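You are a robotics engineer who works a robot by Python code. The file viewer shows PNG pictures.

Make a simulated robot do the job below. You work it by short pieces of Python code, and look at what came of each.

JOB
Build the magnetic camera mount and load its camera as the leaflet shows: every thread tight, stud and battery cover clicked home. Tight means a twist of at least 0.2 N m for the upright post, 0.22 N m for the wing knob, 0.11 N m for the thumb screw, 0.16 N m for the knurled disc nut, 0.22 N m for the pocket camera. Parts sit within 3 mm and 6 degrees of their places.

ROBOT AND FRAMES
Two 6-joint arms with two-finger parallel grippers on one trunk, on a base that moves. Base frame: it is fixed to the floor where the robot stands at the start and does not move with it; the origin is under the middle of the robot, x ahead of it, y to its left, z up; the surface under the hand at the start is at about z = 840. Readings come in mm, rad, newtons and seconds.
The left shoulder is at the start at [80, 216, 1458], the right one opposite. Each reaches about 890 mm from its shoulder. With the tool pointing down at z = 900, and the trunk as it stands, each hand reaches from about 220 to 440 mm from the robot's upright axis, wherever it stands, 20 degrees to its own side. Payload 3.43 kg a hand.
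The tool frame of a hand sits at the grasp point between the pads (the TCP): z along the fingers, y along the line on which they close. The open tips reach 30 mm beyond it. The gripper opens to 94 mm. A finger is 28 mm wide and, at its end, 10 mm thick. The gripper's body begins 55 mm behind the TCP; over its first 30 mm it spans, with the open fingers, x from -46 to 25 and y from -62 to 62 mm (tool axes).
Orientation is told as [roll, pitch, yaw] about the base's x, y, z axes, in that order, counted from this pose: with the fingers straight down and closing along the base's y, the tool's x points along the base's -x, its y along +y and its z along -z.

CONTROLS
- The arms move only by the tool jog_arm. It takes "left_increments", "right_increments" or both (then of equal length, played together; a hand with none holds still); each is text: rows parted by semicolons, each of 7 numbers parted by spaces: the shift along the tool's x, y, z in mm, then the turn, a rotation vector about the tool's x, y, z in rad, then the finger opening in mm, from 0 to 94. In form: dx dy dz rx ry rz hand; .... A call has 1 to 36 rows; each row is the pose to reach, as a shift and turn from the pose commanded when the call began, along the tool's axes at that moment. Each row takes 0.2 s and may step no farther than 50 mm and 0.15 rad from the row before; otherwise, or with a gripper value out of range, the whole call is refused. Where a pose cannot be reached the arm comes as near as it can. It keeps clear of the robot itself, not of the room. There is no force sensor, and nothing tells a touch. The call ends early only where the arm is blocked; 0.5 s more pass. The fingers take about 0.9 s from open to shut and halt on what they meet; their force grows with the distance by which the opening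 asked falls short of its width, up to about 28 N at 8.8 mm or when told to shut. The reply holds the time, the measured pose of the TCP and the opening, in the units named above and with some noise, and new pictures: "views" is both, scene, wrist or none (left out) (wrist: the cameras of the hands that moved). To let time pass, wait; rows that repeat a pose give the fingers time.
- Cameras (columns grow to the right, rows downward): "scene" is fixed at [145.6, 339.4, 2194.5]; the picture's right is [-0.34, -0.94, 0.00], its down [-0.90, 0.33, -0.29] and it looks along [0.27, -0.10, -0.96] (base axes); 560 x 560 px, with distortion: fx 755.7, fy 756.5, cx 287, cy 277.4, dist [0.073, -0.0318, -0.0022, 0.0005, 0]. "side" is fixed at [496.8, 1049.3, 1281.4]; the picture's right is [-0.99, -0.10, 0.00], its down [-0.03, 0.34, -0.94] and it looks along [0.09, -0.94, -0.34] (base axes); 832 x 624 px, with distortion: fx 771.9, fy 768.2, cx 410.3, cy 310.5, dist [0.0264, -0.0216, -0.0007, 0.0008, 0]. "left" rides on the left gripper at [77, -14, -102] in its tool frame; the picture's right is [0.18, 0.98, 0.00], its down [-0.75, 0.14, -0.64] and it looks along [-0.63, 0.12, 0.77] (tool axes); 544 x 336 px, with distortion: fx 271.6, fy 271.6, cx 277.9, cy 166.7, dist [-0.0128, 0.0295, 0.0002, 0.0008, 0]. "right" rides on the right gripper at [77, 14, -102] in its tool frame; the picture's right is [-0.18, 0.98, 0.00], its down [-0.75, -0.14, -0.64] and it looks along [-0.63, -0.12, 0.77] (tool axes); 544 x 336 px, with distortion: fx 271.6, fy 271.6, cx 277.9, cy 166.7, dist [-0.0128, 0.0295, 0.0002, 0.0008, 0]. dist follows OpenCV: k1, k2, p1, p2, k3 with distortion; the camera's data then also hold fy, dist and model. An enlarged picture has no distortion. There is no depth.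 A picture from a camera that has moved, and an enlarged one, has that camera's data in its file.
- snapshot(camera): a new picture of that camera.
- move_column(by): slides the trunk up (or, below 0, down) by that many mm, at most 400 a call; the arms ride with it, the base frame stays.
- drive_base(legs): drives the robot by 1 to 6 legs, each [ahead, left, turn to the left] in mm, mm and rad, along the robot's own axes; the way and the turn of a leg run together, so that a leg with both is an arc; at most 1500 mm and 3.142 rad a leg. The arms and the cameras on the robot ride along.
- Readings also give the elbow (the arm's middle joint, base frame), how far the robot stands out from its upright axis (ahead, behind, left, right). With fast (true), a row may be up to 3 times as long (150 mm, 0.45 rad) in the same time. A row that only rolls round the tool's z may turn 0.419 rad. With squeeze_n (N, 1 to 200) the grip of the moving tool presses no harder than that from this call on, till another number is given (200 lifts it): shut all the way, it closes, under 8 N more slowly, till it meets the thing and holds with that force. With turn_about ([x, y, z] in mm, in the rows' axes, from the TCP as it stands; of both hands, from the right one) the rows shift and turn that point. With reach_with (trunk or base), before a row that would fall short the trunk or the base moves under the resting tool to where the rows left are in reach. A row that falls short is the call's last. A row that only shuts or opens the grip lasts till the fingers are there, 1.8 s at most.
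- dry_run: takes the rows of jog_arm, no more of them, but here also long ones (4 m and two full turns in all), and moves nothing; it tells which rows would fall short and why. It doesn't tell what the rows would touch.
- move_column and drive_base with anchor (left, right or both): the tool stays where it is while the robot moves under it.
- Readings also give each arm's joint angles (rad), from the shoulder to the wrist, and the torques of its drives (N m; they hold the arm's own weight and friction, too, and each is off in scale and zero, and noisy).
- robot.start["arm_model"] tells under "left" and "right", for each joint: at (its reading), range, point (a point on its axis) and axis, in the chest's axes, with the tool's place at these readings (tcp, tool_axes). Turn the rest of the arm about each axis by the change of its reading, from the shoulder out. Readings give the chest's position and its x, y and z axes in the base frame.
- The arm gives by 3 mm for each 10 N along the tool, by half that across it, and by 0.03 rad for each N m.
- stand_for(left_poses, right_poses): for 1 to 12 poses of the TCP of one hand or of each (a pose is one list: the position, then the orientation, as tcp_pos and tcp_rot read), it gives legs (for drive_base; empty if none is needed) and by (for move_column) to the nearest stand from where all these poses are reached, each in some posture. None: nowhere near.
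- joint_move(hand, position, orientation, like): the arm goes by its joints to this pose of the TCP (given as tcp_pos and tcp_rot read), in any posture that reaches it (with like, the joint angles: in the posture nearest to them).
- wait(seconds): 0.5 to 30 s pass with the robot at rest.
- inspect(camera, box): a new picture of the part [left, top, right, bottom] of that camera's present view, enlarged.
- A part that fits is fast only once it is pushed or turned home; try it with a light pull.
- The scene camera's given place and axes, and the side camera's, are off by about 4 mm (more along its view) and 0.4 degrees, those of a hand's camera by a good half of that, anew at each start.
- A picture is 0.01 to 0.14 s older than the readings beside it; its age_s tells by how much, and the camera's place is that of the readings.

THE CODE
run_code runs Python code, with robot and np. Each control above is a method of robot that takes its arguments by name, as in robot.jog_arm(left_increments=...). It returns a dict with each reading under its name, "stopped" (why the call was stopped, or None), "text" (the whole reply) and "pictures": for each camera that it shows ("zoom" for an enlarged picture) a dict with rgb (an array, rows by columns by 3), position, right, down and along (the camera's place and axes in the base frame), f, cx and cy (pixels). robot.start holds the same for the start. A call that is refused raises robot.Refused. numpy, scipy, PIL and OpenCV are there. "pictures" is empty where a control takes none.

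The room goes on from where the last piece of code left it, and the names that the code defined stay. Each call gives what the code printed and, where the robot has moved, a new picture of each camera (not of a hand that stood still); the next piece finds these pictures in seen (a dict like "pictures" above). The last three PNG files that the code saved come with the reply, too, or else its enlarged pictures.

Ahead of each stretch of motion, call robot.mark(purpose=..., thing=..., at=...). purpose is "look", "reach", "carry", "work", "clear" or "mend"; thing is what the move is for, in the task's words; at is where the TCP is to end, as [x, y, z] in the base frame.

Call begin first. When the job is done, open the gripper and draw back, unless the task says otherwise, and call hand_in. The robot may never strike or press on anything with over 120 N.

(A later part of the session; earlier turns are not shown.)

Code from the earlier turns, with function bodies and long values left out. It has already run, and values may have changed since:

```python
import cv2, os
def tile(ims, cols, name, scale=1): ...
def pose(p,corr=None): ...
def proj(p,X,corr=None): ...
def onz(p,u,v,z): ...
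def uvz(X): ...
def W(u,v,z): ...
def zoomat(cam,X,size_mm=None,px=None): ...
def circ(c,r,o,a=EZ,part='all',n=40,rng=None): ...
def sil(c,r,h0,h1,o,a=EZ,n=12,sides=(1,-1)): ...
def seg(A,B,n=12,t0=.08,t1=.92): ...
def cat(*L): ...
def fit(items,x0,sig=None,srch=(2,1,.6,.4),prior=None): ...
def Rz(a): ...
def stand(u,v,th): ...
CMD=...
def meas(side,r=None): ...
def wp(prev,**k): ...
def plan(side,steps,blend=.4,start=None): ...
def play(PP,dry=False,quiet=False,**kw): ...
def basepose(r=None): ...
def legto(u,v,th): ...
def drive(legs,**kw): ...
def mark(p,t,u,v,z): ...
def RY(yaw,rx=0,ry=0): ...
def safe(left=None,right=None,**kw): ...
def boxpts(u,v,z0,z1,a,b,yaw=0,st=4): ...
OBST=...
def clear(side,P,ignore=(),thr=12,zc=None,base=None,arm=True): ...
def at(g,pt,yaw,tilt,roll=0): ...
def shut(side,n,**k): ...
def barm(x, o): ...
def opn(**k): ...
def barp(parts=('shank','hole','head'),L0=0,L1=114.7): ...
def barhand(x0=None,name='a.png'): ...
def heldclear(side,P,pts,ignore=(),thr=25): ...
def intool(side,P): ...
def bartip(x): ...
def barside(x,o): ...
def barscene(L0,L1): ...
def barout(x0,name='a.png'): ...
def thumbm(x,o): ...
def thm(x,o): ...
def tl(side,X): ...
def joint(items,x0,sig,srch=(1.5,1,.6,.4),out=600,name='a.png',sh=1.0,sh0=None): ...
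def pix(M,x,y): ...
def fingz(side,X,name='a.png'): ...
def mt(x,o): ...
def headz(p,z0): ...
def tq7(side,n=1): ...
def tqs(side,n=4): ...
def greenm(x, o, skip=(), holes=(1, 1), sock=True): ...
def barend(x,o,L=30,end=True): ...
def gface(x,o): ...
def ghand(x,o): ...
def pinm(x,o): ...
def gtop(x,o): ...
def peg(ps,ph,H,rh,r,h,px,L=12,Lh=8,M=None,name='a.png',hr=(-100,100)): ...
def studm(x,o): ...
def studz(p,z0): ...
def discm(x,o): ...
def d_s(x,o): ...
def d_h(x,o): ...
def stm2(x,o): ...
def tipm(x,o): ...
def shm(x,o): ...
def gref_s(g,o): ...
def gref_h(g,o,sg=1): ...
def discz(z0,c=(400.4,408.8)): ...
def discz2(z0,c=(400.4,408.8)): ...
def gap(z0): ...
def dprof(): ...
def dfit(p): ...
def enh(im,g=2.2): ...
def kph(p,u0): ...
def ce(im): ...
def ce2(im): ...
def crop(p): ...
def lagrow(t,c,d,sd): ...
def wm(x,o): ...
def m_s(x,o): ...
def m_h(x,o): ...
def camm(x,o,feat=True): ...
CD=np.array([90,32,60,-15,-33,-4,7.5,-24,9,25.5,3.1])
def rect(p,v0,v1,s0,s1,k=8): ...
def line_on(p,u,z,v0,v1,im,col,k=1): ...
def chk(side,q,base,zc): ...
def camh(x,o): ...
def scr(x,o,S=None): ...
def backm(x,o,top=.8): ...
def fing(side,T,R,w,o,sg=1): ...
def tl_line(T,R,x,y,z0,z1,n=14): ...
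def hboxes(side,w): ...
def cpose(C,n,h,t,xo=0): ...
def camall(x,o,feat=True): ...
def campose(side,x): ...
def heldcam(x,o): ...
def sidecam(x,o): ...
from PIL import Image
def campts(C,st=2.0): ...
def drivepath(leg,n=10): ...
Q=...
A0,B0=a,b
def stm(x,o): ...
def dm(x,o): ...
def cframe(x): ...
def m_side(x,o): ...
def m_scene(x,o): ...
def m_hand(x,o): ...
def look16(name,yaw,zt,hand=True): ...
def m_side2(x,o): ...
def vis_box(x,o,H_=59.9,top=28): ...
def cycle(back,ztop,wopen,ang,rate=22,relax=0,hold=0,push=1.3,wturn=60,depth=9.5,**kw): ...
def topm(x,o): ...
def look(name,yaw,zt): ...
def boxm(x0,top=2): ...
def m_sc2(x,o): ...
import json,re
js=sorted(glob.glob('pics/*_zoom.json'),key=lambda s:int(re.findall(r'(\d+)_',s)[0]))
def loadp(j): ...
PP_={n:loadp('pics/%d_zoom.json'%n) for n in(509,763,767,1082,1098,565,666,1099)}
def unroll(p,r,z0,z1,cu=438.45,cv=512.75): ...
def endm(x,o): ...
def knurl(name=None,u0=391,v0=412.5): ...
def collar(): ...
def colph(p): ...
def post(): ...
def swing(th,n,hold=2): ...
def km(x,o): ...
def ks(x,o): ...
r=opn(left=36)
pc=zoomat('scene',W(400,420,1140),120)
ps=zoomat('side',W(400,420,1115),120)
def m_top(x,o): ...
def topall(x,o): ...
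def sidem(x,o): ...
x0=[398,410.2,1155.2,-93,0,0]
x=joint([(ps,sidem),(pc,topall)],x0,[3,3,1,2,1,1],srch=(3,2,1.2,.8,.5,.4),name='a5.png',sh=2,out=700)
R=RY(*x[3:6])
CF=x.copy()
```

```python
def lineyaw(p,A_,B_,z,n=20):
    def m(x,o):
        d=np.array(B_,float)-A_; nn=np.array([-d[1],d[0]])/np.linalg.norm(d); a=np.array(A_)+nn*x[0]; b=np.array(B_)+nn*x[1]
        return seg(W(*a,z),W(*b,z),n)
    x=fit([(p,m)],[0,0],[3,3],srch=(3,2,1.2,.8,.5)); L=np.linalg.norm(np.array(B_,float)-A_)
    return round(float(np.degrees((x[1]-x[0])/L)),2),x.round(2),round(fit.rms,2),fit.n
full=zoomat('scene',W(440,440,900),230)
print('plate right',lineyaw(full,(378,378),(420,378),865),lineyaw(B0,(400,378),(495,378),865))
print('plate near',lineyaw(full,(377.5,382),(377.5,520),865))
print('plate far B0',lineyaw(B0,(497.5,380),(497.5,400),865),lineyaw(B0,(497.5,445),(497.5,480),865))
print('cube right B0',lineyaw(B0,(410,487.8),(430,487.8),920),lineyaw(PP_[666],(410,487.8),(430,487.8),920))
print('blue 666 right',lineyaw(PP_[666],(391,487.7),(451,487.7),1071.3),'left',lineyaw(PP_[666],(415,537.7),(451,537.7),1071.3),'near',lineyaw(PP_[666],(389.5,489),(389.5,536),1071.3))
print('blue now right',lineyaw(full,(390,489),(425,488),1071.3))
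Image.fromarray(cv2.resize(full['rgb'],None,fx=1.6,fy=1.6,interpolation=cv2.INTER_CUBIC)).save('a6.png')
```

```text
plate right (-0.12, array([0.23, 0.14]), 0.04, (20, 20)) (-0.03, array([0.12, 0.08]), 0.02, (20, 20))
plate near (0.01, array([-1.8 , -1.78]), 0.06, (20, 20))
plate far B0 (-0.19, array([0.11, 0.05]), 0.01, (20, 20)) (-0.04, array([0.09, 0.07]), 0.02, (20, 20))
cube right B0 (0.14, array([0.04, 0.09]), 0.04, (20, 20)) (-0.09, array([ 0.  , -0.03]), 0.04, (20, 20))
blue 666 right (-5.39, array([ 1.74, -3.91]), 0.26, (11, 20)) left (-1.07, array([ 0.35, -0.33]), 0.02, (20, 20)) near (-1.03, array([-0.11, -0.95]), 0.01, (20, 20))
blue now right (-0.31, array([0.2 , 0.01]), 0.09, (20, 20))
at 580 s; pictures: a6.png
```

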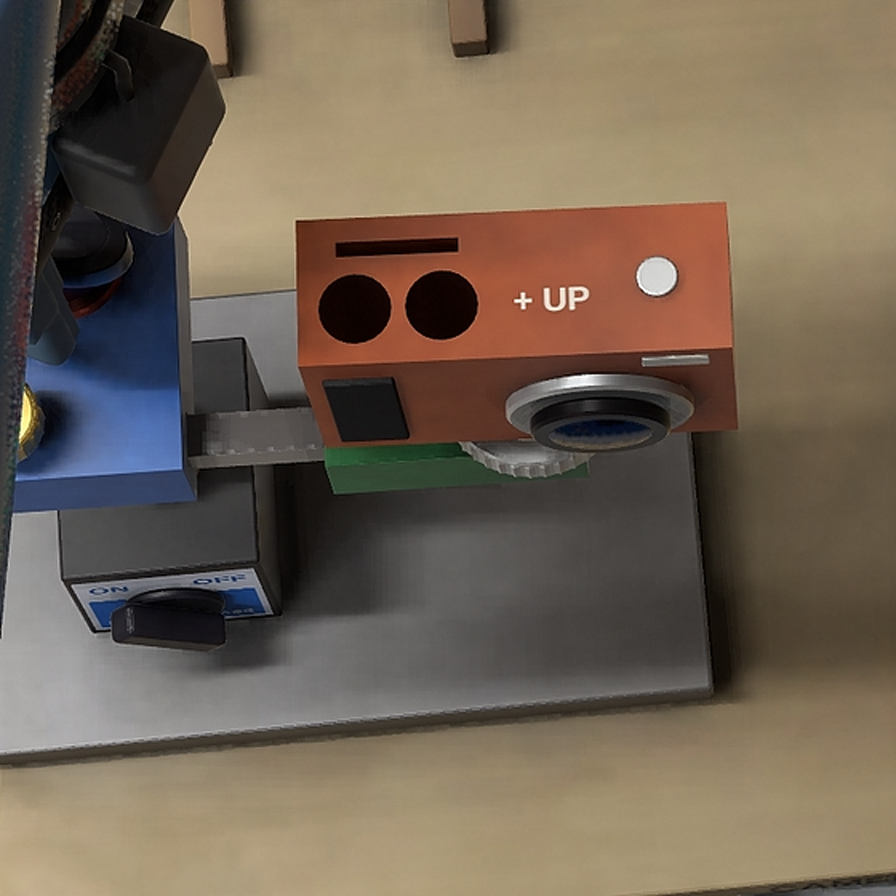

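```python
sA=zoomat('scene',W(600,40,875),150); sB=zoomat('scene',W(650,40,870),100); dA=zoomat('side',W(590,35,875),150)
Image.fromarray(cv2.resize(sA['rgb'],None,fx=1.7,fy=1.7,interpolation=cv2.INTER_CUBIC)).save('b1.png'); Image.fromarray(cv2.resize(sB['rgb'],None,fx=1.7,fy=1.7,interpolation=cv2.INTER_CUBIC)).save('b2.png'); Image.fromarray(cv2.resize(dA['rgb'],None,fx=1.5,fy=1.5,interpolation=cv2.INTER_CUBIC)).save('b3.png')
```

```text
at 580 s; pictures: b1.png, b2.png, b3.png
```

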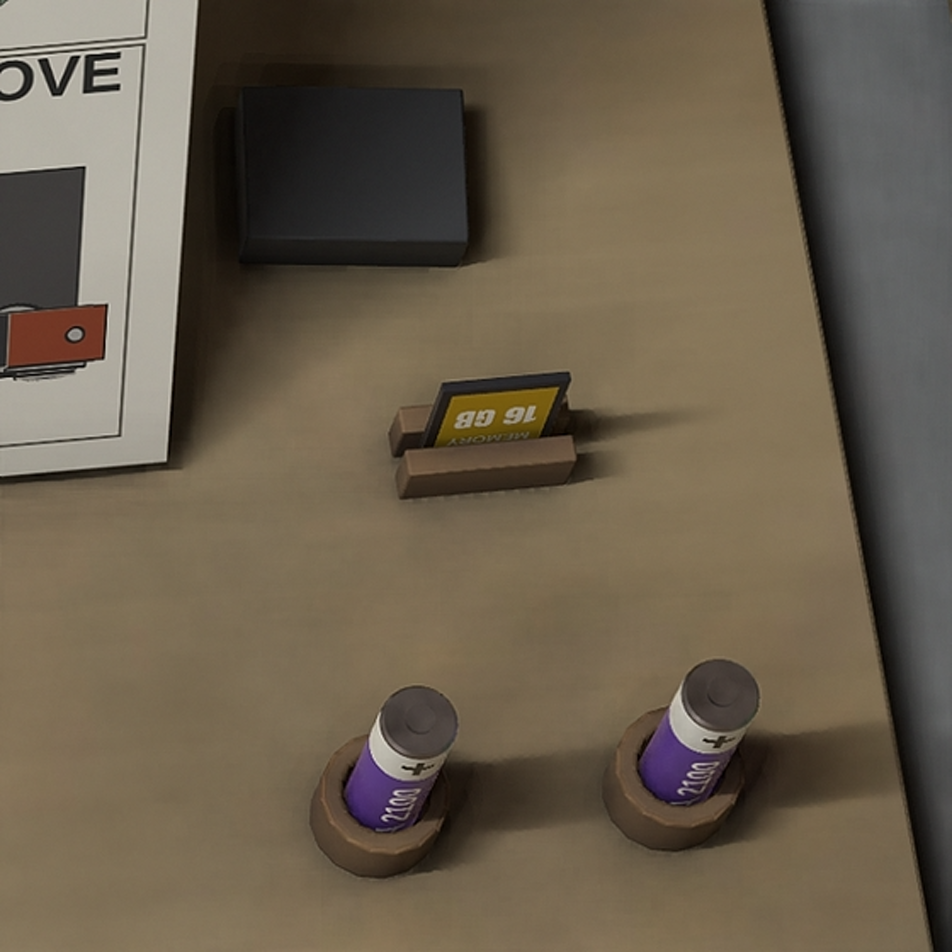

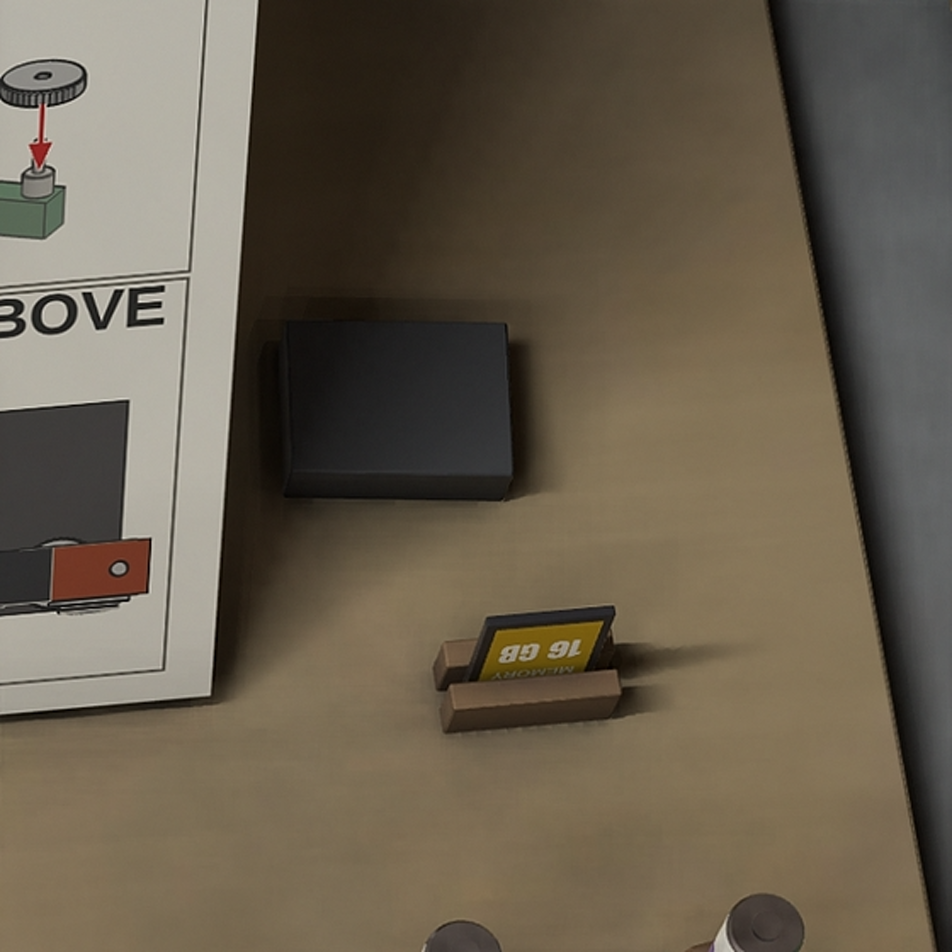

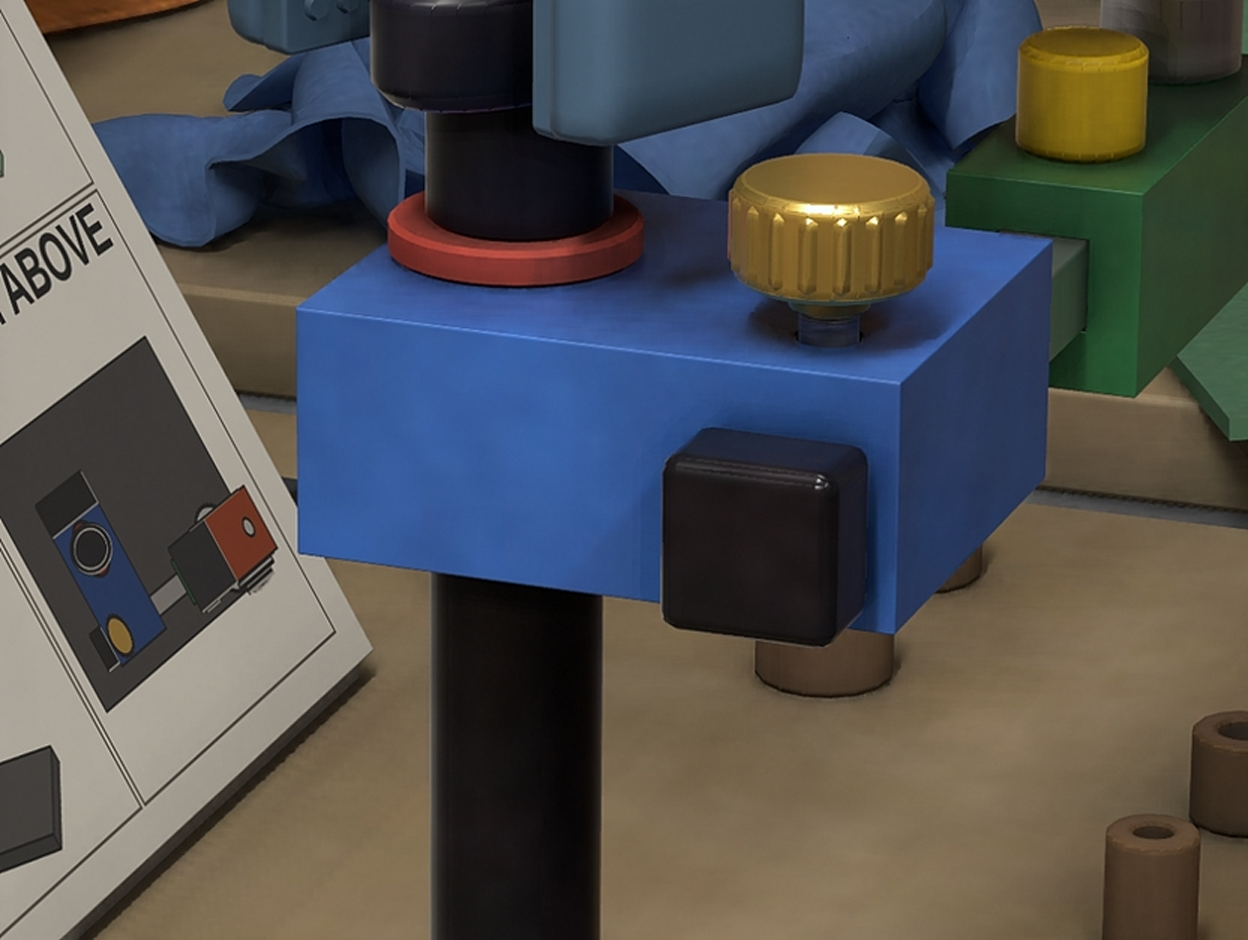

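```python
res=[]
for j in js:
    n=int(re.findall(r'(\d+)_',j)[0]); d=json.load(open(j)); pos=np.array(d['position'])
    if pos[2]>2000: continue
    side=pos[1]>1000 and abs(pos[2]-1281)<10
    p=dict(d,cam='side' if side else 'right'); H_,W_=(627,832) if side else (336,544)
    try: qs=proj(p,np.array([W(612,35,880),W(665,50,858),W(543,63,895)]))
    except Exception as e: continue
    o,R=pose(p)
    v=[bool(20<q[0]<W_-20 and 20<q[1]<H_-20 and (W(612,35,880)-o)@R[:,2]>0) for q in qs]
    if v[0] or v[2]: res.append((n,p['cam'],round(p['f']),round(np.linalg.norm(W(612,35,880)-o)),v))
print(res)
```

```text
[(22, 'right', 531, 271, [True, True, True]), (24, 'side', 5351, 1247, [True, True, False]), (30, 'side', 4379, 1247, [True, False, True]), (54, 'side', 4379, 1247, [True, False, True]), (63, 'right', 1002, 271, [False, False, True]), (64, 'right', 1002, 271, [True, True, False]), (74, 'side', 4634, 1247, [False, False, True]), (86, 'side', 4634, 1247, [False, False, True]), (90, 'side', 4630, 1247, [False, False, True]), (92, 'side', 4633, 1247, [True, False, True]), (96, 'side', 4634, 1247, [False, False, True]), (98, 'side', 4634, 1247, [False, False, True]), (107, 'side', 4633, 1247, [True, True, True]), (124, 'side', 4634, 1247, [False, False, True]), (274, 'side', 4633, 1247, [True, True, True]), (279, 'side', 4635, 1247, [True, False, True]), (290, 'side', 4633, 1247, [True, True, True]), (310, 'side', 4633, 1247, [True, True, True]), (316, 'side', 4633, 1247, [True, True, True]), (320, 'side', 4630, 1247, [True, True, True]), (347, 'side', 4633, 1247, [True, True, True]), (355, 'side', 4630, 1247, [True, True, True]), (361, 'side', 4634, 1247, [True, True, True]), (370, 'side', 4634, 1247, [True, True, True]), (398, 'side', 4633, 1247, [True, True, True]),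 (402, 'side', 4633, 1247, [True, True, True]), (410, 'side', 4633, 1247, [True, True, True]), (431, 'side', 4633, 1247, [True, False, True]), (438, 'side', 4633, 1247, [True, True, True]), (442, 'side', 4633, 1247, [True, True, True]), (444, 'side', 4633, 1247, [True, True, True]), (446, 'side', 4634, 1247, [True, True, True]), (448, 'side', 4633, 1247, [True, True, True]), (451, 'side', 4633, 1247, [True, True, True]), (452, 'side', 4634, 1247, [True, True, True]), (463, 'side', 4634, 1247, [True, True, True]), (468, 'side', 4633, 1247, [True, True, True]), (471, 'side', 4633, 1247, [True, True, True]), (472, 'side', 4634, 1247, [True, True, True]), (477, 'side', 4633, 1247, [True, True, True]), (478, 'side', 4633, 1247, [True, True, True]), (482, 'side', 4633, 1247, [True, False, True]), (483, 'side', 4634, 1247, [True, True, True]), (487, 'side', 4633, 1247, [True, False, True]), (494, 'side', 4633, 1247, [True, False, True]), (495, 'side', 4634, 1247, [True, True, True]), (507, 'side', 4634, 1247, [True, True, True]), (533, 'side', 4634, 1247, [True, True, True]), (540, 'side', 4633, 1247, [True, True, True]), (545, 'side', 4634, 1247, [True, False, True]), (550, 'side', 4634, 1247, [True, False, True]), (556, 'side', 4634, 1247, [True, False, True]), (566, 'side', 4633, 1247, [True, False, True]), (568, 'side', 4634, 1247, [True, False, True]), (576, 'side', 4588, 1247, [True, True, False]), (594, 'side', 4633, 1247, [True, False, True]), (598, 'side', 4633, 1247, [True, False, True]), (603, 'side', 4633, 1247, [True, False, True]), (608, 'side', 4633, 1247, [True, False, True]), (612, 'side', 4633, 1247, [True, False, True]), (616, 'side', 4633, 1247, [True, False, True]), (619, 'side', 4633, 1247, [True, False, True]), (622, 'side', 4633, 1247, [True, False, True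]), (629, 'side', 4633, 1247, [True, False, True]), (633, 'side', 4633, 1247, [True, False, True]), (636, 'side', 4633, 1247, [True, False, True]), (638, 'side', 4633, 1247, [True, False, True]), (654, 'side', 4635, 1247, [True, False, True]), (657, 'side', 4635, 1247, [True, False, True]), (661, 'side', 4637, 1247, [False, False, True]), (665, 'side', 4370, 1247, [True, True, True]), (667, 'side', 4635, 1247, [True, False, True]), (669, 'side', 4637, 1247, [False, False, True]), (674, 'side', 4637, 1247, [False, False, True]), (680, 'side', 4635, 1247, [True, False, True]), (687, 'side', 4634, 1247, [False, False, True]), (691, 'side', 4634, 1247, [False, False, True]), (695, 'side', 4634, 1247, [False, False, True]), (704, 'side', 4634, 1247, [True, False, True]), (710, 'side', 4634, 1247, [True, False, True]), (717, 'side', 4634, 1247, [False, False, True]), (720, 'side', 4634, 1247, [True, False, True]), (721, 'side', 4634, 1247, [False, False, True]), (726, 'side', 4634, 1247, [False, False, True]), (897, 'side', 4634, 1247, [False, False, True]), (931, 'side', 4214, 1247, [True, True, False]), (943, 'right', 438, 615, [True, True, True]), (1080, 'side', 3096, 1247, [True, True, True]), (1088, 'side', 4634, 1247, [True, False, True]), (1089, 'side', 4634, 1247, [True, True, True]), (1096, 'side', 3096, 1247, [True, True, True]), (1097, 'side', 4634, 1247, [True, False, True])]
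at 580 s; pictures: none, as the robot has not moved
```

```python
Q={n:loadp('pics/%d_zoom.json'%n) for n in(22,24,30,63,64,107)}
for n in(22,63,64): Q[n]['cam']='right'
tile([cv2.resize(Q[n]['rgb'],(832,int(832*Q[n]['rgb'].shape[0]/Q[n]['rgb'].shape[1])),interpolation=cv2.INTER_CUBIC) for n in(30,107,63,64)],2,'b4.png')
```

```text
Traceback (most recent call last):
  File "code233", line 1, in <module>
    Q={n:loadp('pics/%d_zoom.json'%n) for n in(22,24,30,63,64,107)}
         ~~~~~^^^^^^^^^^^^^^^^^^^^^^^
  File "code211", line 5, in loadp
    d=json.load(open(j)); d['rgb']=np.array(Image.open(j[:-5]+'.png').convert('RGB'))
                ~~~~^^^
FileNotFoundError: [Errno 2] No such file or directory: 'pics/22_zoom.json'
at 580 s; pictures: none, as the robot has not moved
```

```python
JS={int(re.findall(r'(\d+)_',j)[0]):j for j in js}
Q={n:loadp(JS[n]) for n in(22,24,30,63,64,107)}
for n in(22,63,64): Q[n]['cam']='right'
tile([cv2.resize(Q[n]['rgb'],(832,int(832*Q[n]['rgb'].shape[0]/Q[n]['rgb'].shape[1])),interpolation=cv2.INTER_CUBIC) for n in(30,107,63,64)],2,'b4.png')
```

```text
at 580 s; pictures: b4.png
```

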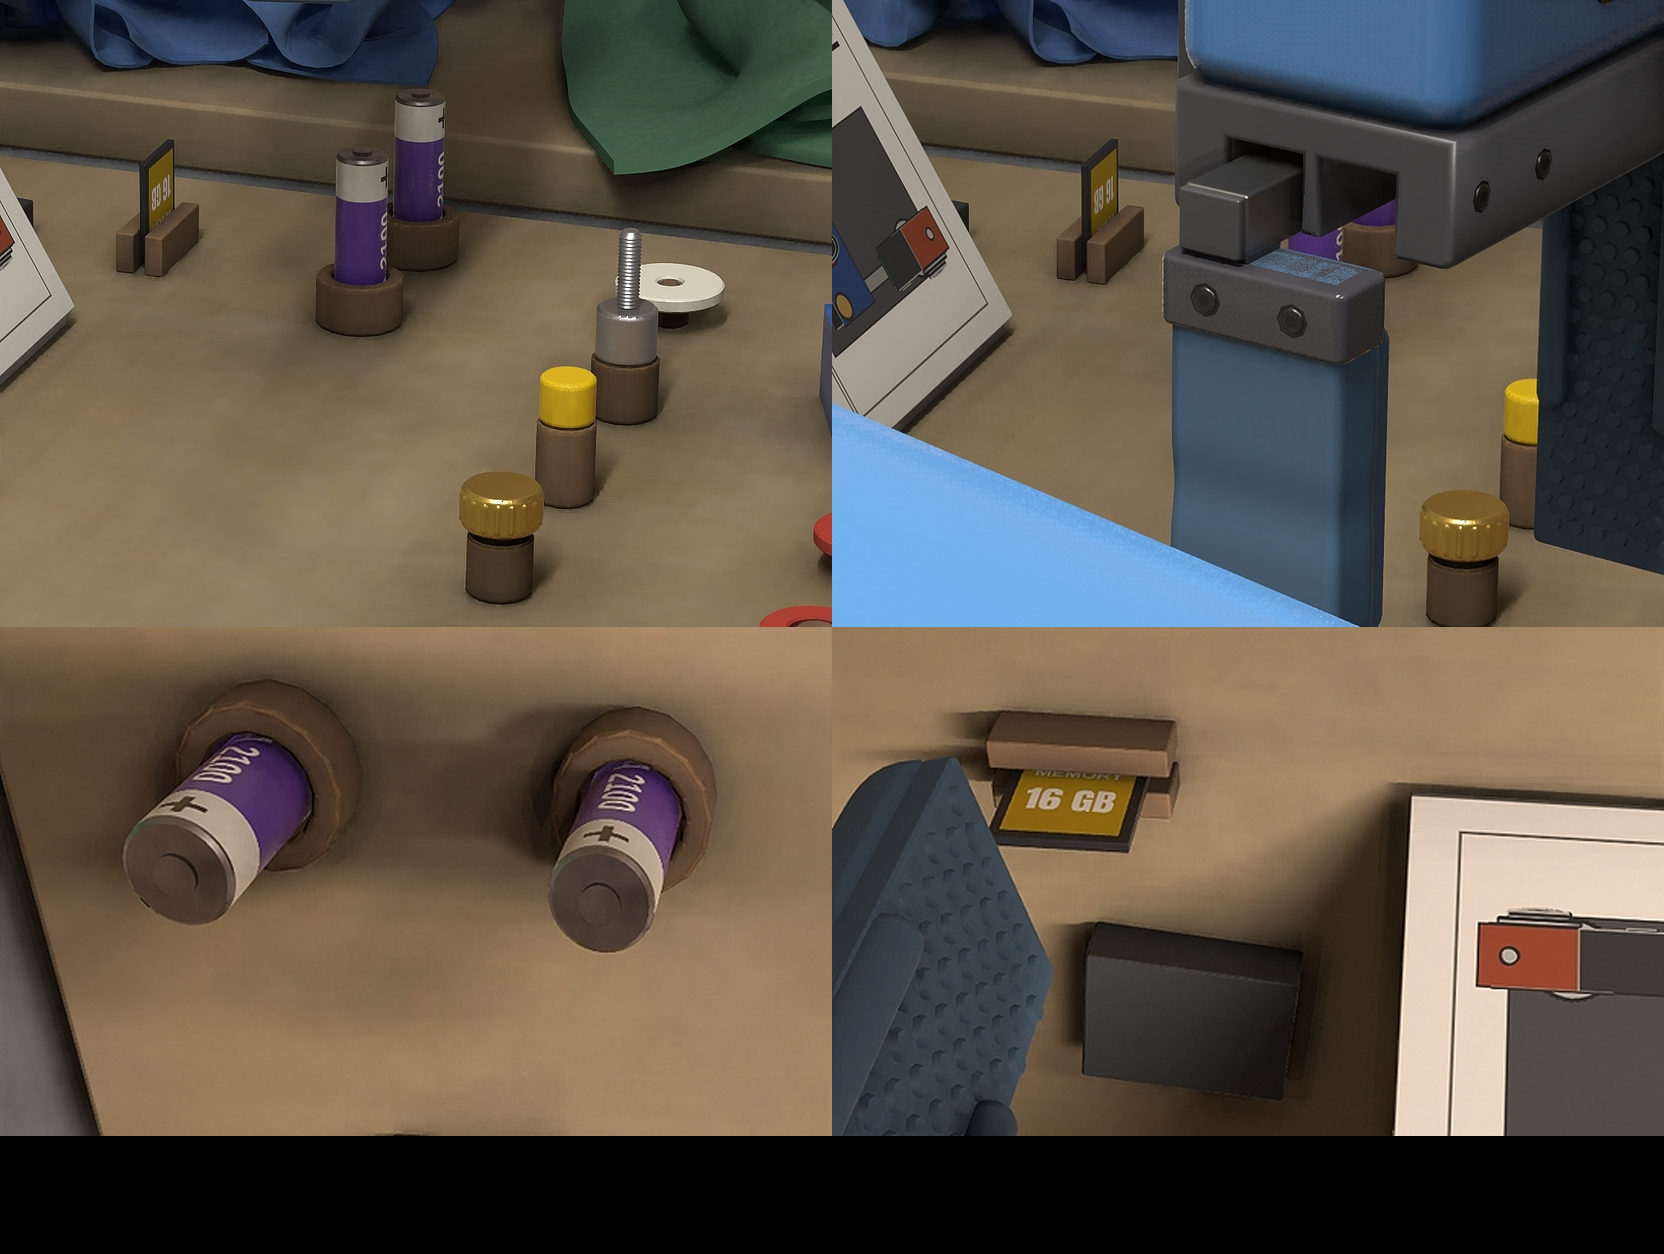

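```python
def frame(x):
    R=RY(*x[3:6]); c=W(*x[:3]); return (lambda a,b,d: c+R[:,0]*a+R[:,1]*b-R[:,2]*d),R,c
def cardm(x0,d0=0,d1=15,top=True,bottom=False,wd=None):
    """card frame: x along its thickness (away from the label), y along its width; origin at the middle of the top edge"""
    R0_=RY(*x0[3:6]); c0=W(*x0[:3])
    def m(x,o):
        K,R,c=frame(x); e=(o-c0)@R0_; sx=np.sign(e[0]); sy=np.sign(e[1]); t=1.05; w=12 if len(x)<7 else x[6]/2
        L=[seg(K(-sx*t,sy*w,d0),K(-sx*t,sy*w,d1),7),seg(K(sx*t,-sy*w,d0),K(sx*t,-sy*w,d1),7)]
        if top: L+=[seg(K(-sx*t,-w,0),K(-sx*t,w,0),12)]
        if bottom: L+=[seg(K(sx*t,-w,32),K(sx*t,w,32),12)]
        return cat(*L)
    return m
x0=[612.8,34.5,884,0,0,0,24]
x=joint([(Q[30],cardm(x0)),(sB,cardm(x0)),(Q[64],cardm(x0))],x0,[2,2,1,3,.3,2,.3],srch=(1.5,1,.6,.4),name='b5.png',sh=1,out=500); CARD=x.copy()
def covm(x0):
    R0_=RY(x0[3]); c0=W(*x0[:3])
    def m(x,o):
        K,R,c=frame([*x[:4],0,0]); e=(o-c0)@R0_; sx=np.sign(e[0]); sy=np.sign(e[1]); a=x[4]/2; b=x[5]/2; h=x[2]-852.2
        return cat(seg(K(a,-b,0),K(a,b,0),12),seg(K(-a,-b,0),K(-a,b,0),12),seg(K(-a,b,0),K(a,b,0),10),seg(K(-a,-b,0),K(a,-b,0),10),seg(K(sx*a,-b,h),K(sx*a,b,h),12))
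    return m
A=[onz(sB,pix,862) for pix in [(287/1.7,321/1.7),(507/1.7,323/1.7),(512/1.7,475/1.7),(290/1.7,470/1.7)]] if False else None
```

```text
fit [613.11  34.61 884.59   0.29  -0.     0.88  23.71] shift {'right': array([-0.53,  0.48, -0.43])} rms 0.11 (60, 78)
at 580 s; pictures: b5.png
```

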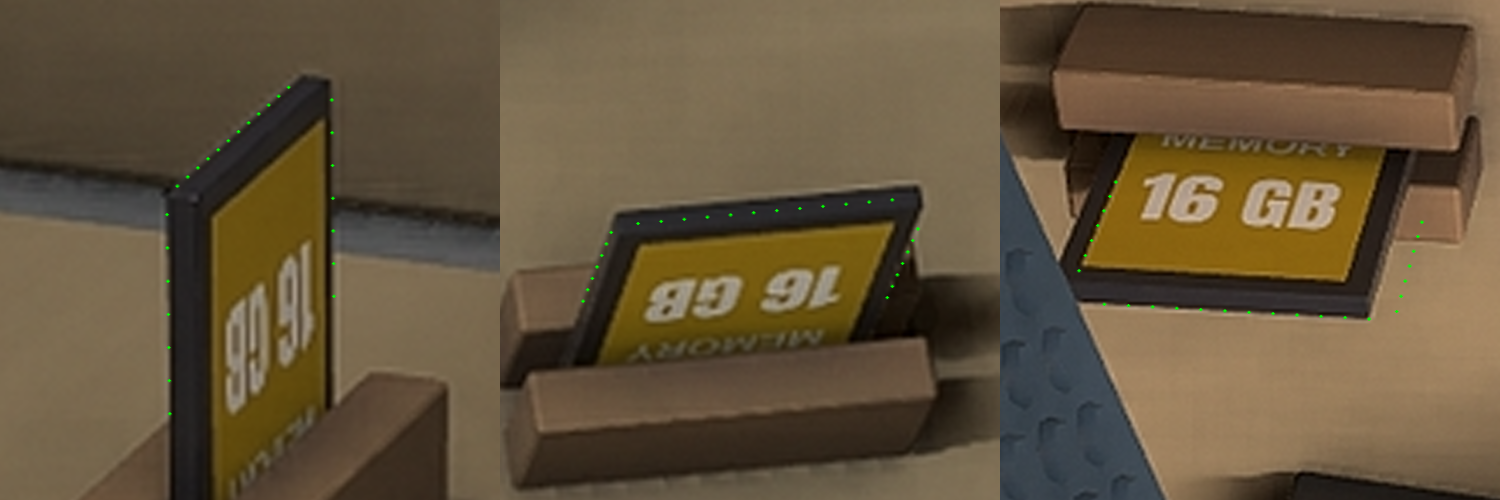

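```python
A=np.array([uvz(onz(sB,a/1.7,b/1.7,862.5)) for a,b in [(287,321),(507,323),(512,475),(290,470)]]); print(A.round(1))
c=A.mean(0); yw=np.degrees(np.arctan2(*(A[0]+A[1]-A[2]-A[3])[[1,0]])); x0=[c[0],c[1],862.5,yw,32,42]
x=joint([(sB,covm(x0)),(Q[64],covm(x0))],x0,[2,2,2,3,1,1],srch=(3,2,1.5,1,.6,.4),name='b6.png',sh=2,out=600,sh0={'right':[0,-2,0]}); COV=x.copy()
def batm(x,o):
    c=W(*x[:3]); L=[circ(c,x[3]-.3,o,n=14,rng=(100,260))]
    L.append(sil(c,x[3],-30,-3,o,n=8))
    return cat(*L)
BAT=[]
for k,(u,v) in enumerate([(543,63.5),(542.7,8.4)]):
    x=joint([(Q[30],batm),(sA,batm),(Q[63],batm)],[u,v,901.5,7.1],[2,2,1,.2],srch=(2,1.5,1,.6,.4),name='b%d.png'%(7+k),sh=2,out=450,sh0={'right':[0,-2,0]}); BAT.append(x.copy())
```

```text
[[688.3  69.3 862.5]
 [684.   27.9 862.5]
 [652.7  31.6 862.5]
 [657.7  73.1 862.5]]
fit [670.38  50.78 863.38  -6.19  31.7   41.6 ] shift {'right': array([-0.64, -0.81, -0.02])} rms 0.10 (112, 112)
fit [543.01  64.   901.5    7.06] shift {'right': array([-0.2 , -1.32, -0.72])} rms 0.13 (89, 90)
fit [542.95   9.19 901.65   7.03] shift {'right': array([-0.23, -0.94, -0.18])} rms 0.17 (89, 90)
at 580 s; pictures: b6.png, b7.png, b8.png
```

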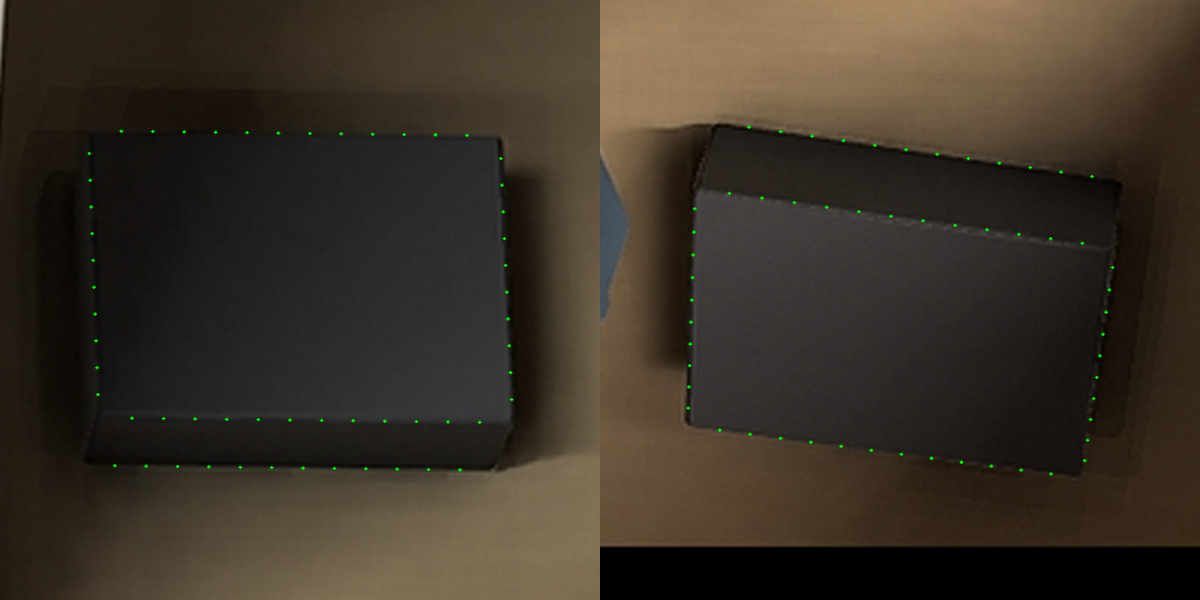

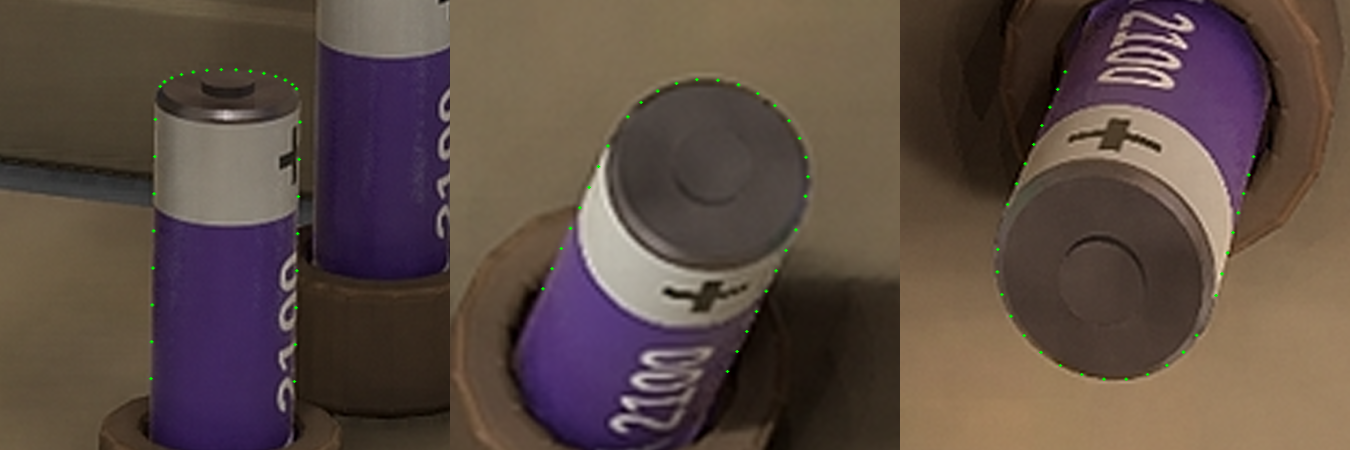

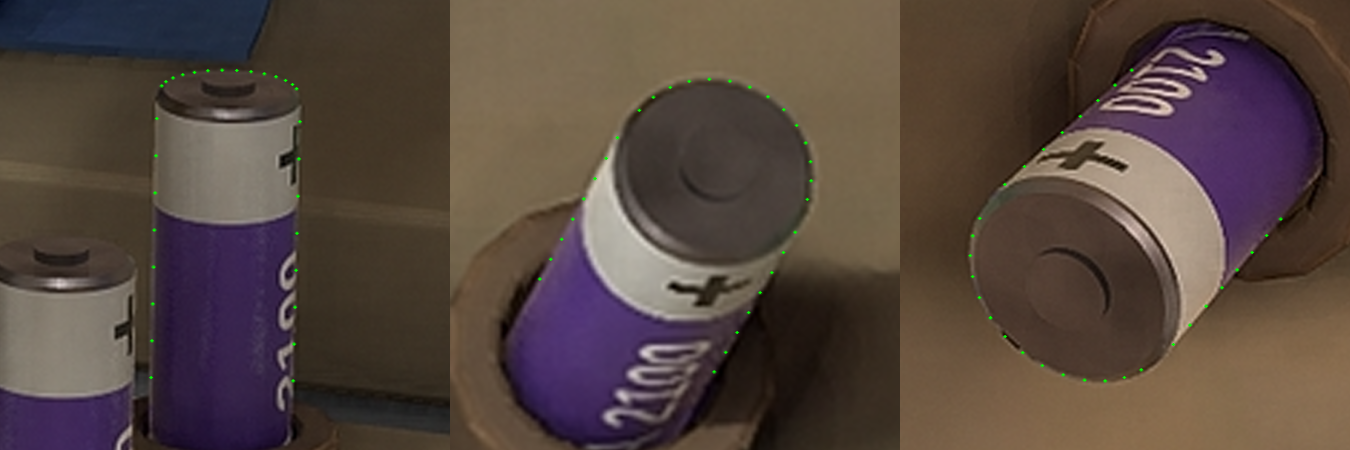

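```python
OBST['camera']=campts(CF); OBST['cover']=boxpts(670.4,50.8,852,863.4,32,42,-6.2,3)
K,R_,c_=frame(CF)
SLOT=uvz(K(-24,9,0)); H1=uvz(K(-15,-4,0)); H2=uvz(K(-33,-4,0)); CV=uvz(K(-24,0,0)); print(SLOT,H1,H2,CV)
for (su,sv,sh_) in [(-6,36,15),(-6,28,15),(-10,22,15)]:
    B=stand(su,sv,sh_); print((su,sv,sh_))
    for nm,q in [('card',[614,34,906,90,0,0]),('bat1',[543,64,923,0,0,0]),('bat2',[543,9,923,0,0,0]),('cover',list(at([670.4,50.8,853.5],[14,0,30],-6.2,25).values())),
        ('slot hi',[*SLOT[:2],1217,87,0,0]),('slot lo',[*SLOT[:2],1186,87,0,0]),('h1 hi',[*H1[:2],1234,0,0,0]),('h1 lo',[*H1[:2],1192,0,0,0]),('h2 hi',[*H2[:2],1234,0,0,0]),('h2 lo',[*H2[:2],1192,0,0,0]),
        ('cov hi',list(at([*CV[:2],1172],[14,0,30],-2.75,25).values())),('cov lo',list(at([*CV[:2],1150],[14,0,30],-2.75,25).values())),('press',[*CV[:2],1190,0,0,0])]:
        print('  ',nm,np.round(q,0),[chk('right',np.array(q,float),B,zc) for zc in(1503,1460)])
```

```text
[ 408.44  432.53 1154.99] [ 395.02  424.17 1155.02] [ 395.89  442.15 1155.1 ] [ 399.45  432.97 1155.04]
(-6, 36, 15)
   card [614  34 906  90   0   0] [(0.639, 652), (0.472, 628)]
   bat1 [543  64 923   0   0   0] [(0.459, 600), (0.32, 575)]
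   bat2 [543   9 923   0   0   0] [(0.428, 583), (0.291, 556)]
   cover [670.  51. 887.  -6.  25.   0.] [(0.679, 663), (0.938, 636)]
   slot hi [ 408.  433. 1217.   87.    0.    0.] [(0.125, 654), (0.039, 650)]
   slot lo [ 408.  433. 1186.   87.    0.    0.] [(0.197, 658), (0.099, 652)]
   h1 hi [ 395.  424. 1234.    0.    0.    0.] [(0.028, 638), (-0.052, 636)]
   h1 lo [ 395.  424. 1192.    0.    0.    0.] [(0.118, 644), (0.026, 638)]
   h2 hi [ 396.  442. 1234.    0.    0.    0.] [(0.106, 655), (0.026, 652)]
   h2 lo [ 396.  442. 1192.    0.    0.    0.] [(0.201, 661), (0.104, 655)]
   cov hi [ 399.  433. 1205.   -3.   25.    0.] [(0.203, 628), (0.12, 621)]
   cov lo [ 399.  433. 1183.   -3.   25.    0.] [(0.25, 632), (0.161, 624)]
   press [ 399.  433. 1190.    0.    0.    0.] [(0.169, 654), (0.074, 648)]
(-6, 28, 15)
   card [614  34 906  90   0   0] [(0.649, 655), (0.479, 630)]
   bat1 [543  64 923   0   0   0] [(0.465, 603), (0.325, 578)]
   bat2 [543   9 923   0   0   0] [(0.431, 585), (0.294, 559)]
   cover [670.  51. 887.  -6.  25.   0.] [(0.647, 666), (0.916, 639)]
   slot hi [ 408.  433. 1217.   87.    0.    0.] [(0.164, 661), (0.076, 657)]
   slot lo [ 408.  433. 1186.   87.    0.    0.] [(0.239, 665), (0.138, 659)]
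   h1 hi [ 395.  424. 1234.    0.    0.    0.] [(0.06, 646), (-0.02, 643)]
   h1 lo [ 395.  424. 1192.    0.    0.    0.] [(0.151, 651), (0.058, 646)]
   h2 hi [ 396.  442. 1234.    0.    0.    0.] [(0.148, 662), (0.066, 660)]
   h2 lo [ 396.  442. 1192.    0.    0.    0.] [(0.246, 668), (0.145, 662)]
   cov hi [ 399.  433. 1205.   -3.   25.    0.] [(0.228, 635), (0.144, 629)]
   cov lo [ 399.  433. 1183.   -3.   25.    0.] [(0.275, 639), (0.185, 632)]
   press [ 399.  433. 1190.    0.    0.    0.] [(0.208, 661), (0.111, 656)]
(-10, 22, 15)
   card [614  34 906  90   0   0] [(0.67, 660), (0.494, 635)]
   bat1 [543  64 923   0   0   0] [(0.475, 608), (0.334, 583)]
   bat2 [543   9 923   0   0   0] [(0.439, 590), (0.302, 563)]
   cover [670.  51. 887.  -6.  25.   0.] [(0.582, 670), (0.874, 644)]
   slot hi [ 408.  433. 1217.   87.    0.    0.] [(0.209, 668), (0.119, 664)]
   slot lo [ 408.  433. 1186.   87.    0.    0.] [(0.29, 672), (0.182, 666)]
   h1 hi [ 395.  424. 1234.    0.    0.    0.] [(0.094, 653), (0.014, 650)]
   h1 lo [ 395.  424. 1192.    0.    0.    0.] [(0.188, 658), (0.092, 653)]
   h2 hi [ 396.  442. 1234.    0.    0.    0.] [(0.195, 669), (0.111, 667)]
   h2 lo [ 396.  442. 1192.    0.    0.    0.] [(0.302, 675), (0.193, 669)]
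   cov hi [ 399.  433. 1205.   -3.   25.    0.] [(0.255, 642), (0.17, 636)]
   cov lo [ 399.  433. 1183.   -3.   25.    0.] [(0.303, 646), (0.212, 639)]
   press [ 399.  433. 1190.    0.    0.    0.] [(0.253, 668), (0.151, 663)]
at 580 s; pictures: none, as the robot has not moved
```

```python
B1=stand(-7,29,15); B0_=basepose()
def rel(q,Bto,Bfrom):
    """pose q as wanted at stand Bto, expressed at the stand Bfrom"""
    X=W(*q[:3]); t=Bfrom[2]-Bto[2]; X=Rz(t)@(X-[Bto[0],Bto[1],0])+[Bfrom[0],Bfrom[1],0]; return np.array([*uvz(X),q[3]+np.degrees(t),*q[4:]])
qr=rel(np.array([610,32,965,90,0,0,16.]),B1,B0_); ql=rel(np.array([190,440,1000,20,0,0,36.]),B1,B0_); print(qr,ql)
stl=[dict(z=1143,sp=110),dict(u=395,v=620,z=1138,yaw=-95,rs=45),dict(u=270,v=705,z=1080,yaw=-60,rs=45),dict(u=ql[0],v=ql[1],z=ql[2],yaw=-20,rs=45),dict(t=.1)]
str_=[dict(u=qr[0],v=qr[1],z=qr[2],yaw=qr[3],w=16,rs=36),dict(t=.1)]
PL=plan('left',stl); PR=plan('right',str_); print(len(PL),len(PR))
clear('left',PL,thr=25); clear('right',PR,thr=40)
print([chk('left',q_,basepose(),1503) for q_ in PL])
play({'left':PL,'right':PR},dry=True)
keep={k:CMD[k].copy() for k in CMD}; CMD['left']=PL[-1].copy(); CMD['right']=PR[-1].copy()
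leg=legto(-7,29,15); print(leg)
for b1,Qq in drivepath(leg):
    print(uvz(np.array([b1[0],b1[1],0]))[:2].round(),Qq['left'][:4].round(),Qq['right'][:4].round())
    clear('left',np.array([Qq['left']]),base=b1,thr=60); clear('right',np.array([Qq['right']]),base=b1,thr=60)
for k in keep: CMD[k]=keep[k]
```

```text
[338.48 246.53 965.    75.27   0.     0.    16.  ] [  35.99  747.89 1000.      5.27    0.      0.     36.  ]
16 16
clearance left {'post': (13.5, 'f-', 0.0), 'blue': (23.9, 'f+', 0.0), 'red': (20.7, 'f-', 0.0), 'knob': (3.1, 'f+', 1.0), 'thumb': (7.9, 'f-', 0.0)}
clearance right {}
[(0.254, 651), (0.203, 643), (0.134, 627), (0.078, 609), (0.034, 590), (-0.001, 566), (-0.022, 543), (-0.031, 522), (-0.036, 499), (-0.035, 473), (-0.022, 449), (0.005, 428), (0.045, 410), (0.094, 397), (0.124, 392), (0.128, 391)]
16 rows: left hand would fall short: row 7, 8, 9, 10, 11, 12, 13 (row 7: joint 5 at its end (1 is at the shoulder); short by 21.0 mm and 0.07 rad; another posture of the arm reaches the last pose; with reach_with the robot looks for a place from which the rows are in reach)
[200.96781503678747, -402.77615028279945, 0.2570285939415342]
[-259.  400.] [  36.  748. 1000.  -20.] [338. 247. 965.  75.]
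clearance left {}
clearance right {}
[-238.  361.] [  48.  715. 1000.  -19.] [363. 222. 965.  77.]
clearance left {}
clearance right {}
[-216.  321.] [  60.  683. 1000.  -17.] [388. 198. 965.  78.]
clearance left {}
clearance right {}
[-194.  282.] [  74.  652. 1000.  -16.] [414. 175. 965.  80.]
clearance left {}
clearance right {}
[-170.  244.] [  88.  620. 1000.  -14.] [440. 152. 965.  81.]
clearance left {}
clearance right {}
[-145.  207.] [ 103.  589. 1000.  -13.] [467. 131. 965.  83.]
clearance left {}
clearance right {}
[-119.  170.] [ 119.  558. 1000.  -11.] [495. 109. 965.  84.]
clearance left {}
clearance right {'bat1': (48.8, 'f-', 0.0)}
[-93. 133.] [ 136.  528. 1000.  -10.] [523.  89. 965.  86.]
clearance left {}
clearance right {'bat1': (33.2, 'f-', 0.0)}
[-65.  98.] [ 153.  498. 1000.   -8.] [551.  69. 965.  87.]
clearance left {}
clearance right {'bat1': (33.0, 'f+', 0.0), 'bat2': (51.2, 'f+', 0.0)}
[-36.  63.] [ 171.  469. 1000.   -7.] [580.  50. 965.  89.]
clearance left {}
clearance right {'bat1': (35.0, 'f+', 0.0), 'bat2': (42.1, 'f+', 0.0), 'card': (51.7, 'f-', 0.0)}
[-7. 29.] [ 190.  440. 1000.   -5.] [610.  32. 965.  90.]
clearance left {}
clearance right {'leaflet': (54.7, 'body', 0.0), 'bat1': (55.1, 'f+', 0.0), 'bat2': (53.5, 'f+', 0.0), 'card': (50.1, 'f-', 0.0)}
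at 580 s; pictures: scene, side
```

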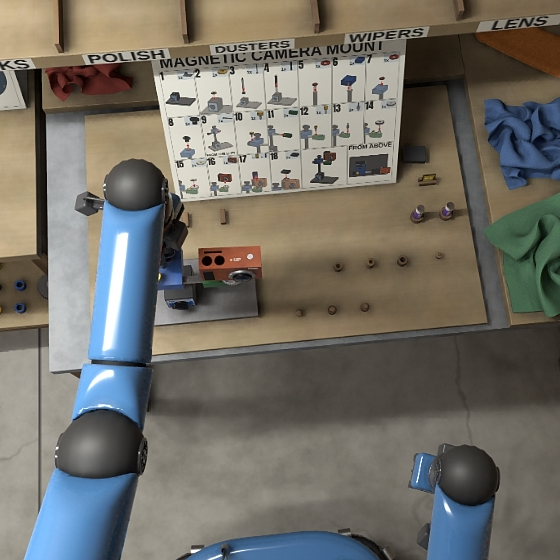

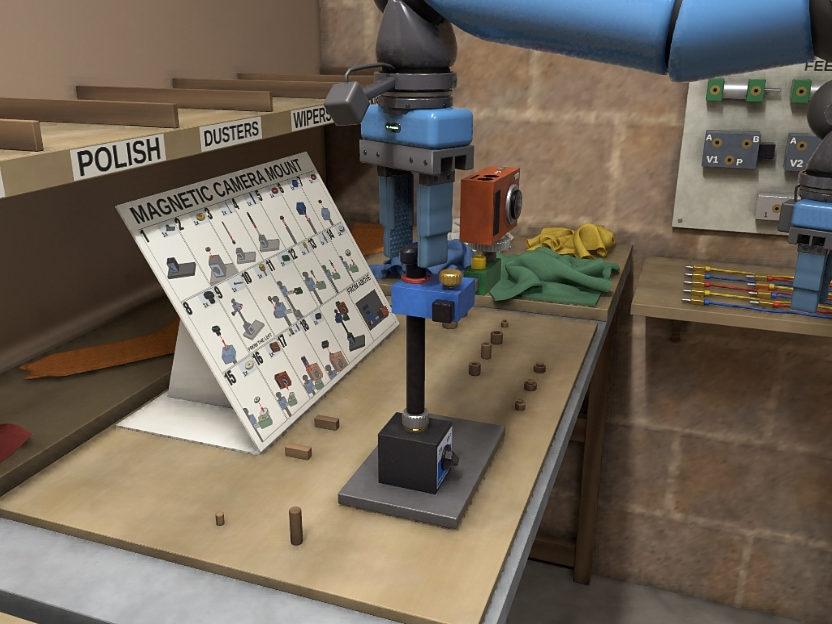

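```python
stl=[dict(z=1146,sp=110),dict(t=.12),dict(u=410,v=595,z=1140,yaw=-102,rs=40),dict(u=335,v=665,z=1070,yaw=-82,rs=40),dict(u=200,v=720,z=1020,yaw=-55,rs=40),dict(u=ql[0],v=ql[1],z=995,yaw=-22,rs=40),dict(t=.1)]
PL=plan('left',stl); clear('left',PL,thr=25); print([chk('left',q_,basepose(),1503) for q_ in PL])
mark('clear','wing knob',*PL[-1][:3])
str_=[dict(u=qr[0],v=qr[1],z=qr[2],yaw=qr[3],w=16,rs=32),dict(t=.1)]
r=safe(left=stl,right=str_,squeeze_n=200)
mark('reach','memory card',613.5,34,906)
r=drive([legto(-7,29,15)])
ph=zoomat('right',W(613.5,34,880),70); pc=zoomat('scene',W(613.5,34,880),100)
Image.fromarray(cv2.resize(ph['rgb'],None,fx=2,fy=2,interpolation=cv2.INTER_CUBIC)).save('c1.png')
```

```text
clearance left {'post': (13.5, 'f-', 0.0), 'blue': (23.9, 'f+', 0.0), 'red': (20.7, 'f-', 0.0), 'knob': (7.1, 'f-', 0.0), 'thumb': (7.9, 'f-', 0.0)}
[(0.254, 651), (0.218, 647), (0.172, 639), (0.123, 625), (0.086, 608), (0.073, 591), (0.078, 575), (0.078, 557), (0.068, 533), (0.064, 509), (0.07, 487), (0.076, 465), (0.083, 441), (0.1, 421), (0.125, 404), (0.142, 396), (0.145, 395)]
t=583.7 left at [ 39.03 748.41 997.   -22.18   0.11  -0.23  35.7 ] err [ 3.04  0.52  2.   -0.18  0.11 -0.23] zc 1501.8 j6,7 [-1.876, -0.929] tq [-0.37, 4.63, -0.59, 7.52, 0.02, -0.02, -0.07]
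t=583.7 right at [338.87 245.2  965.4   75.17   0.23   0.34  16.4 ] err [ 0.39 -1.33  0.4  -0.1   0.23  0.34] zc 1501.8 j6,7 [-1.593, -1.204] tq [0.74, 17.66, -1.22, 6.97, 0.04, 0.24, 0.1]
t=586.6 left at [188.03 439.43 996.6   -7.68   0.23  -0.11  35.7 ] err [ 1.84  0.65  1.6  -0.1   0.23 -0.11] zc 1502.2 j6,7 [-1.874, -0.93] tq [0.32, 4.06, -0.77, 7.55, 0.12, -0.01, -0.02]
t=586.6 right at [603.59  24.94 965.8   89.72  -0.17   0.06  16.4 ] err [-0.41 -3.59  0.8   0.03 -0.17  0.06] zc 1502.2 j6,7 [-1.593, -1.203] tq [1.1, 16.89, -1.36, 7.19, -0.06, 0.27, 0.09]
base [-14.81  29.22] 14.710427763386287
at 587 s; pictures: scene, right, left, side, c1.png
```

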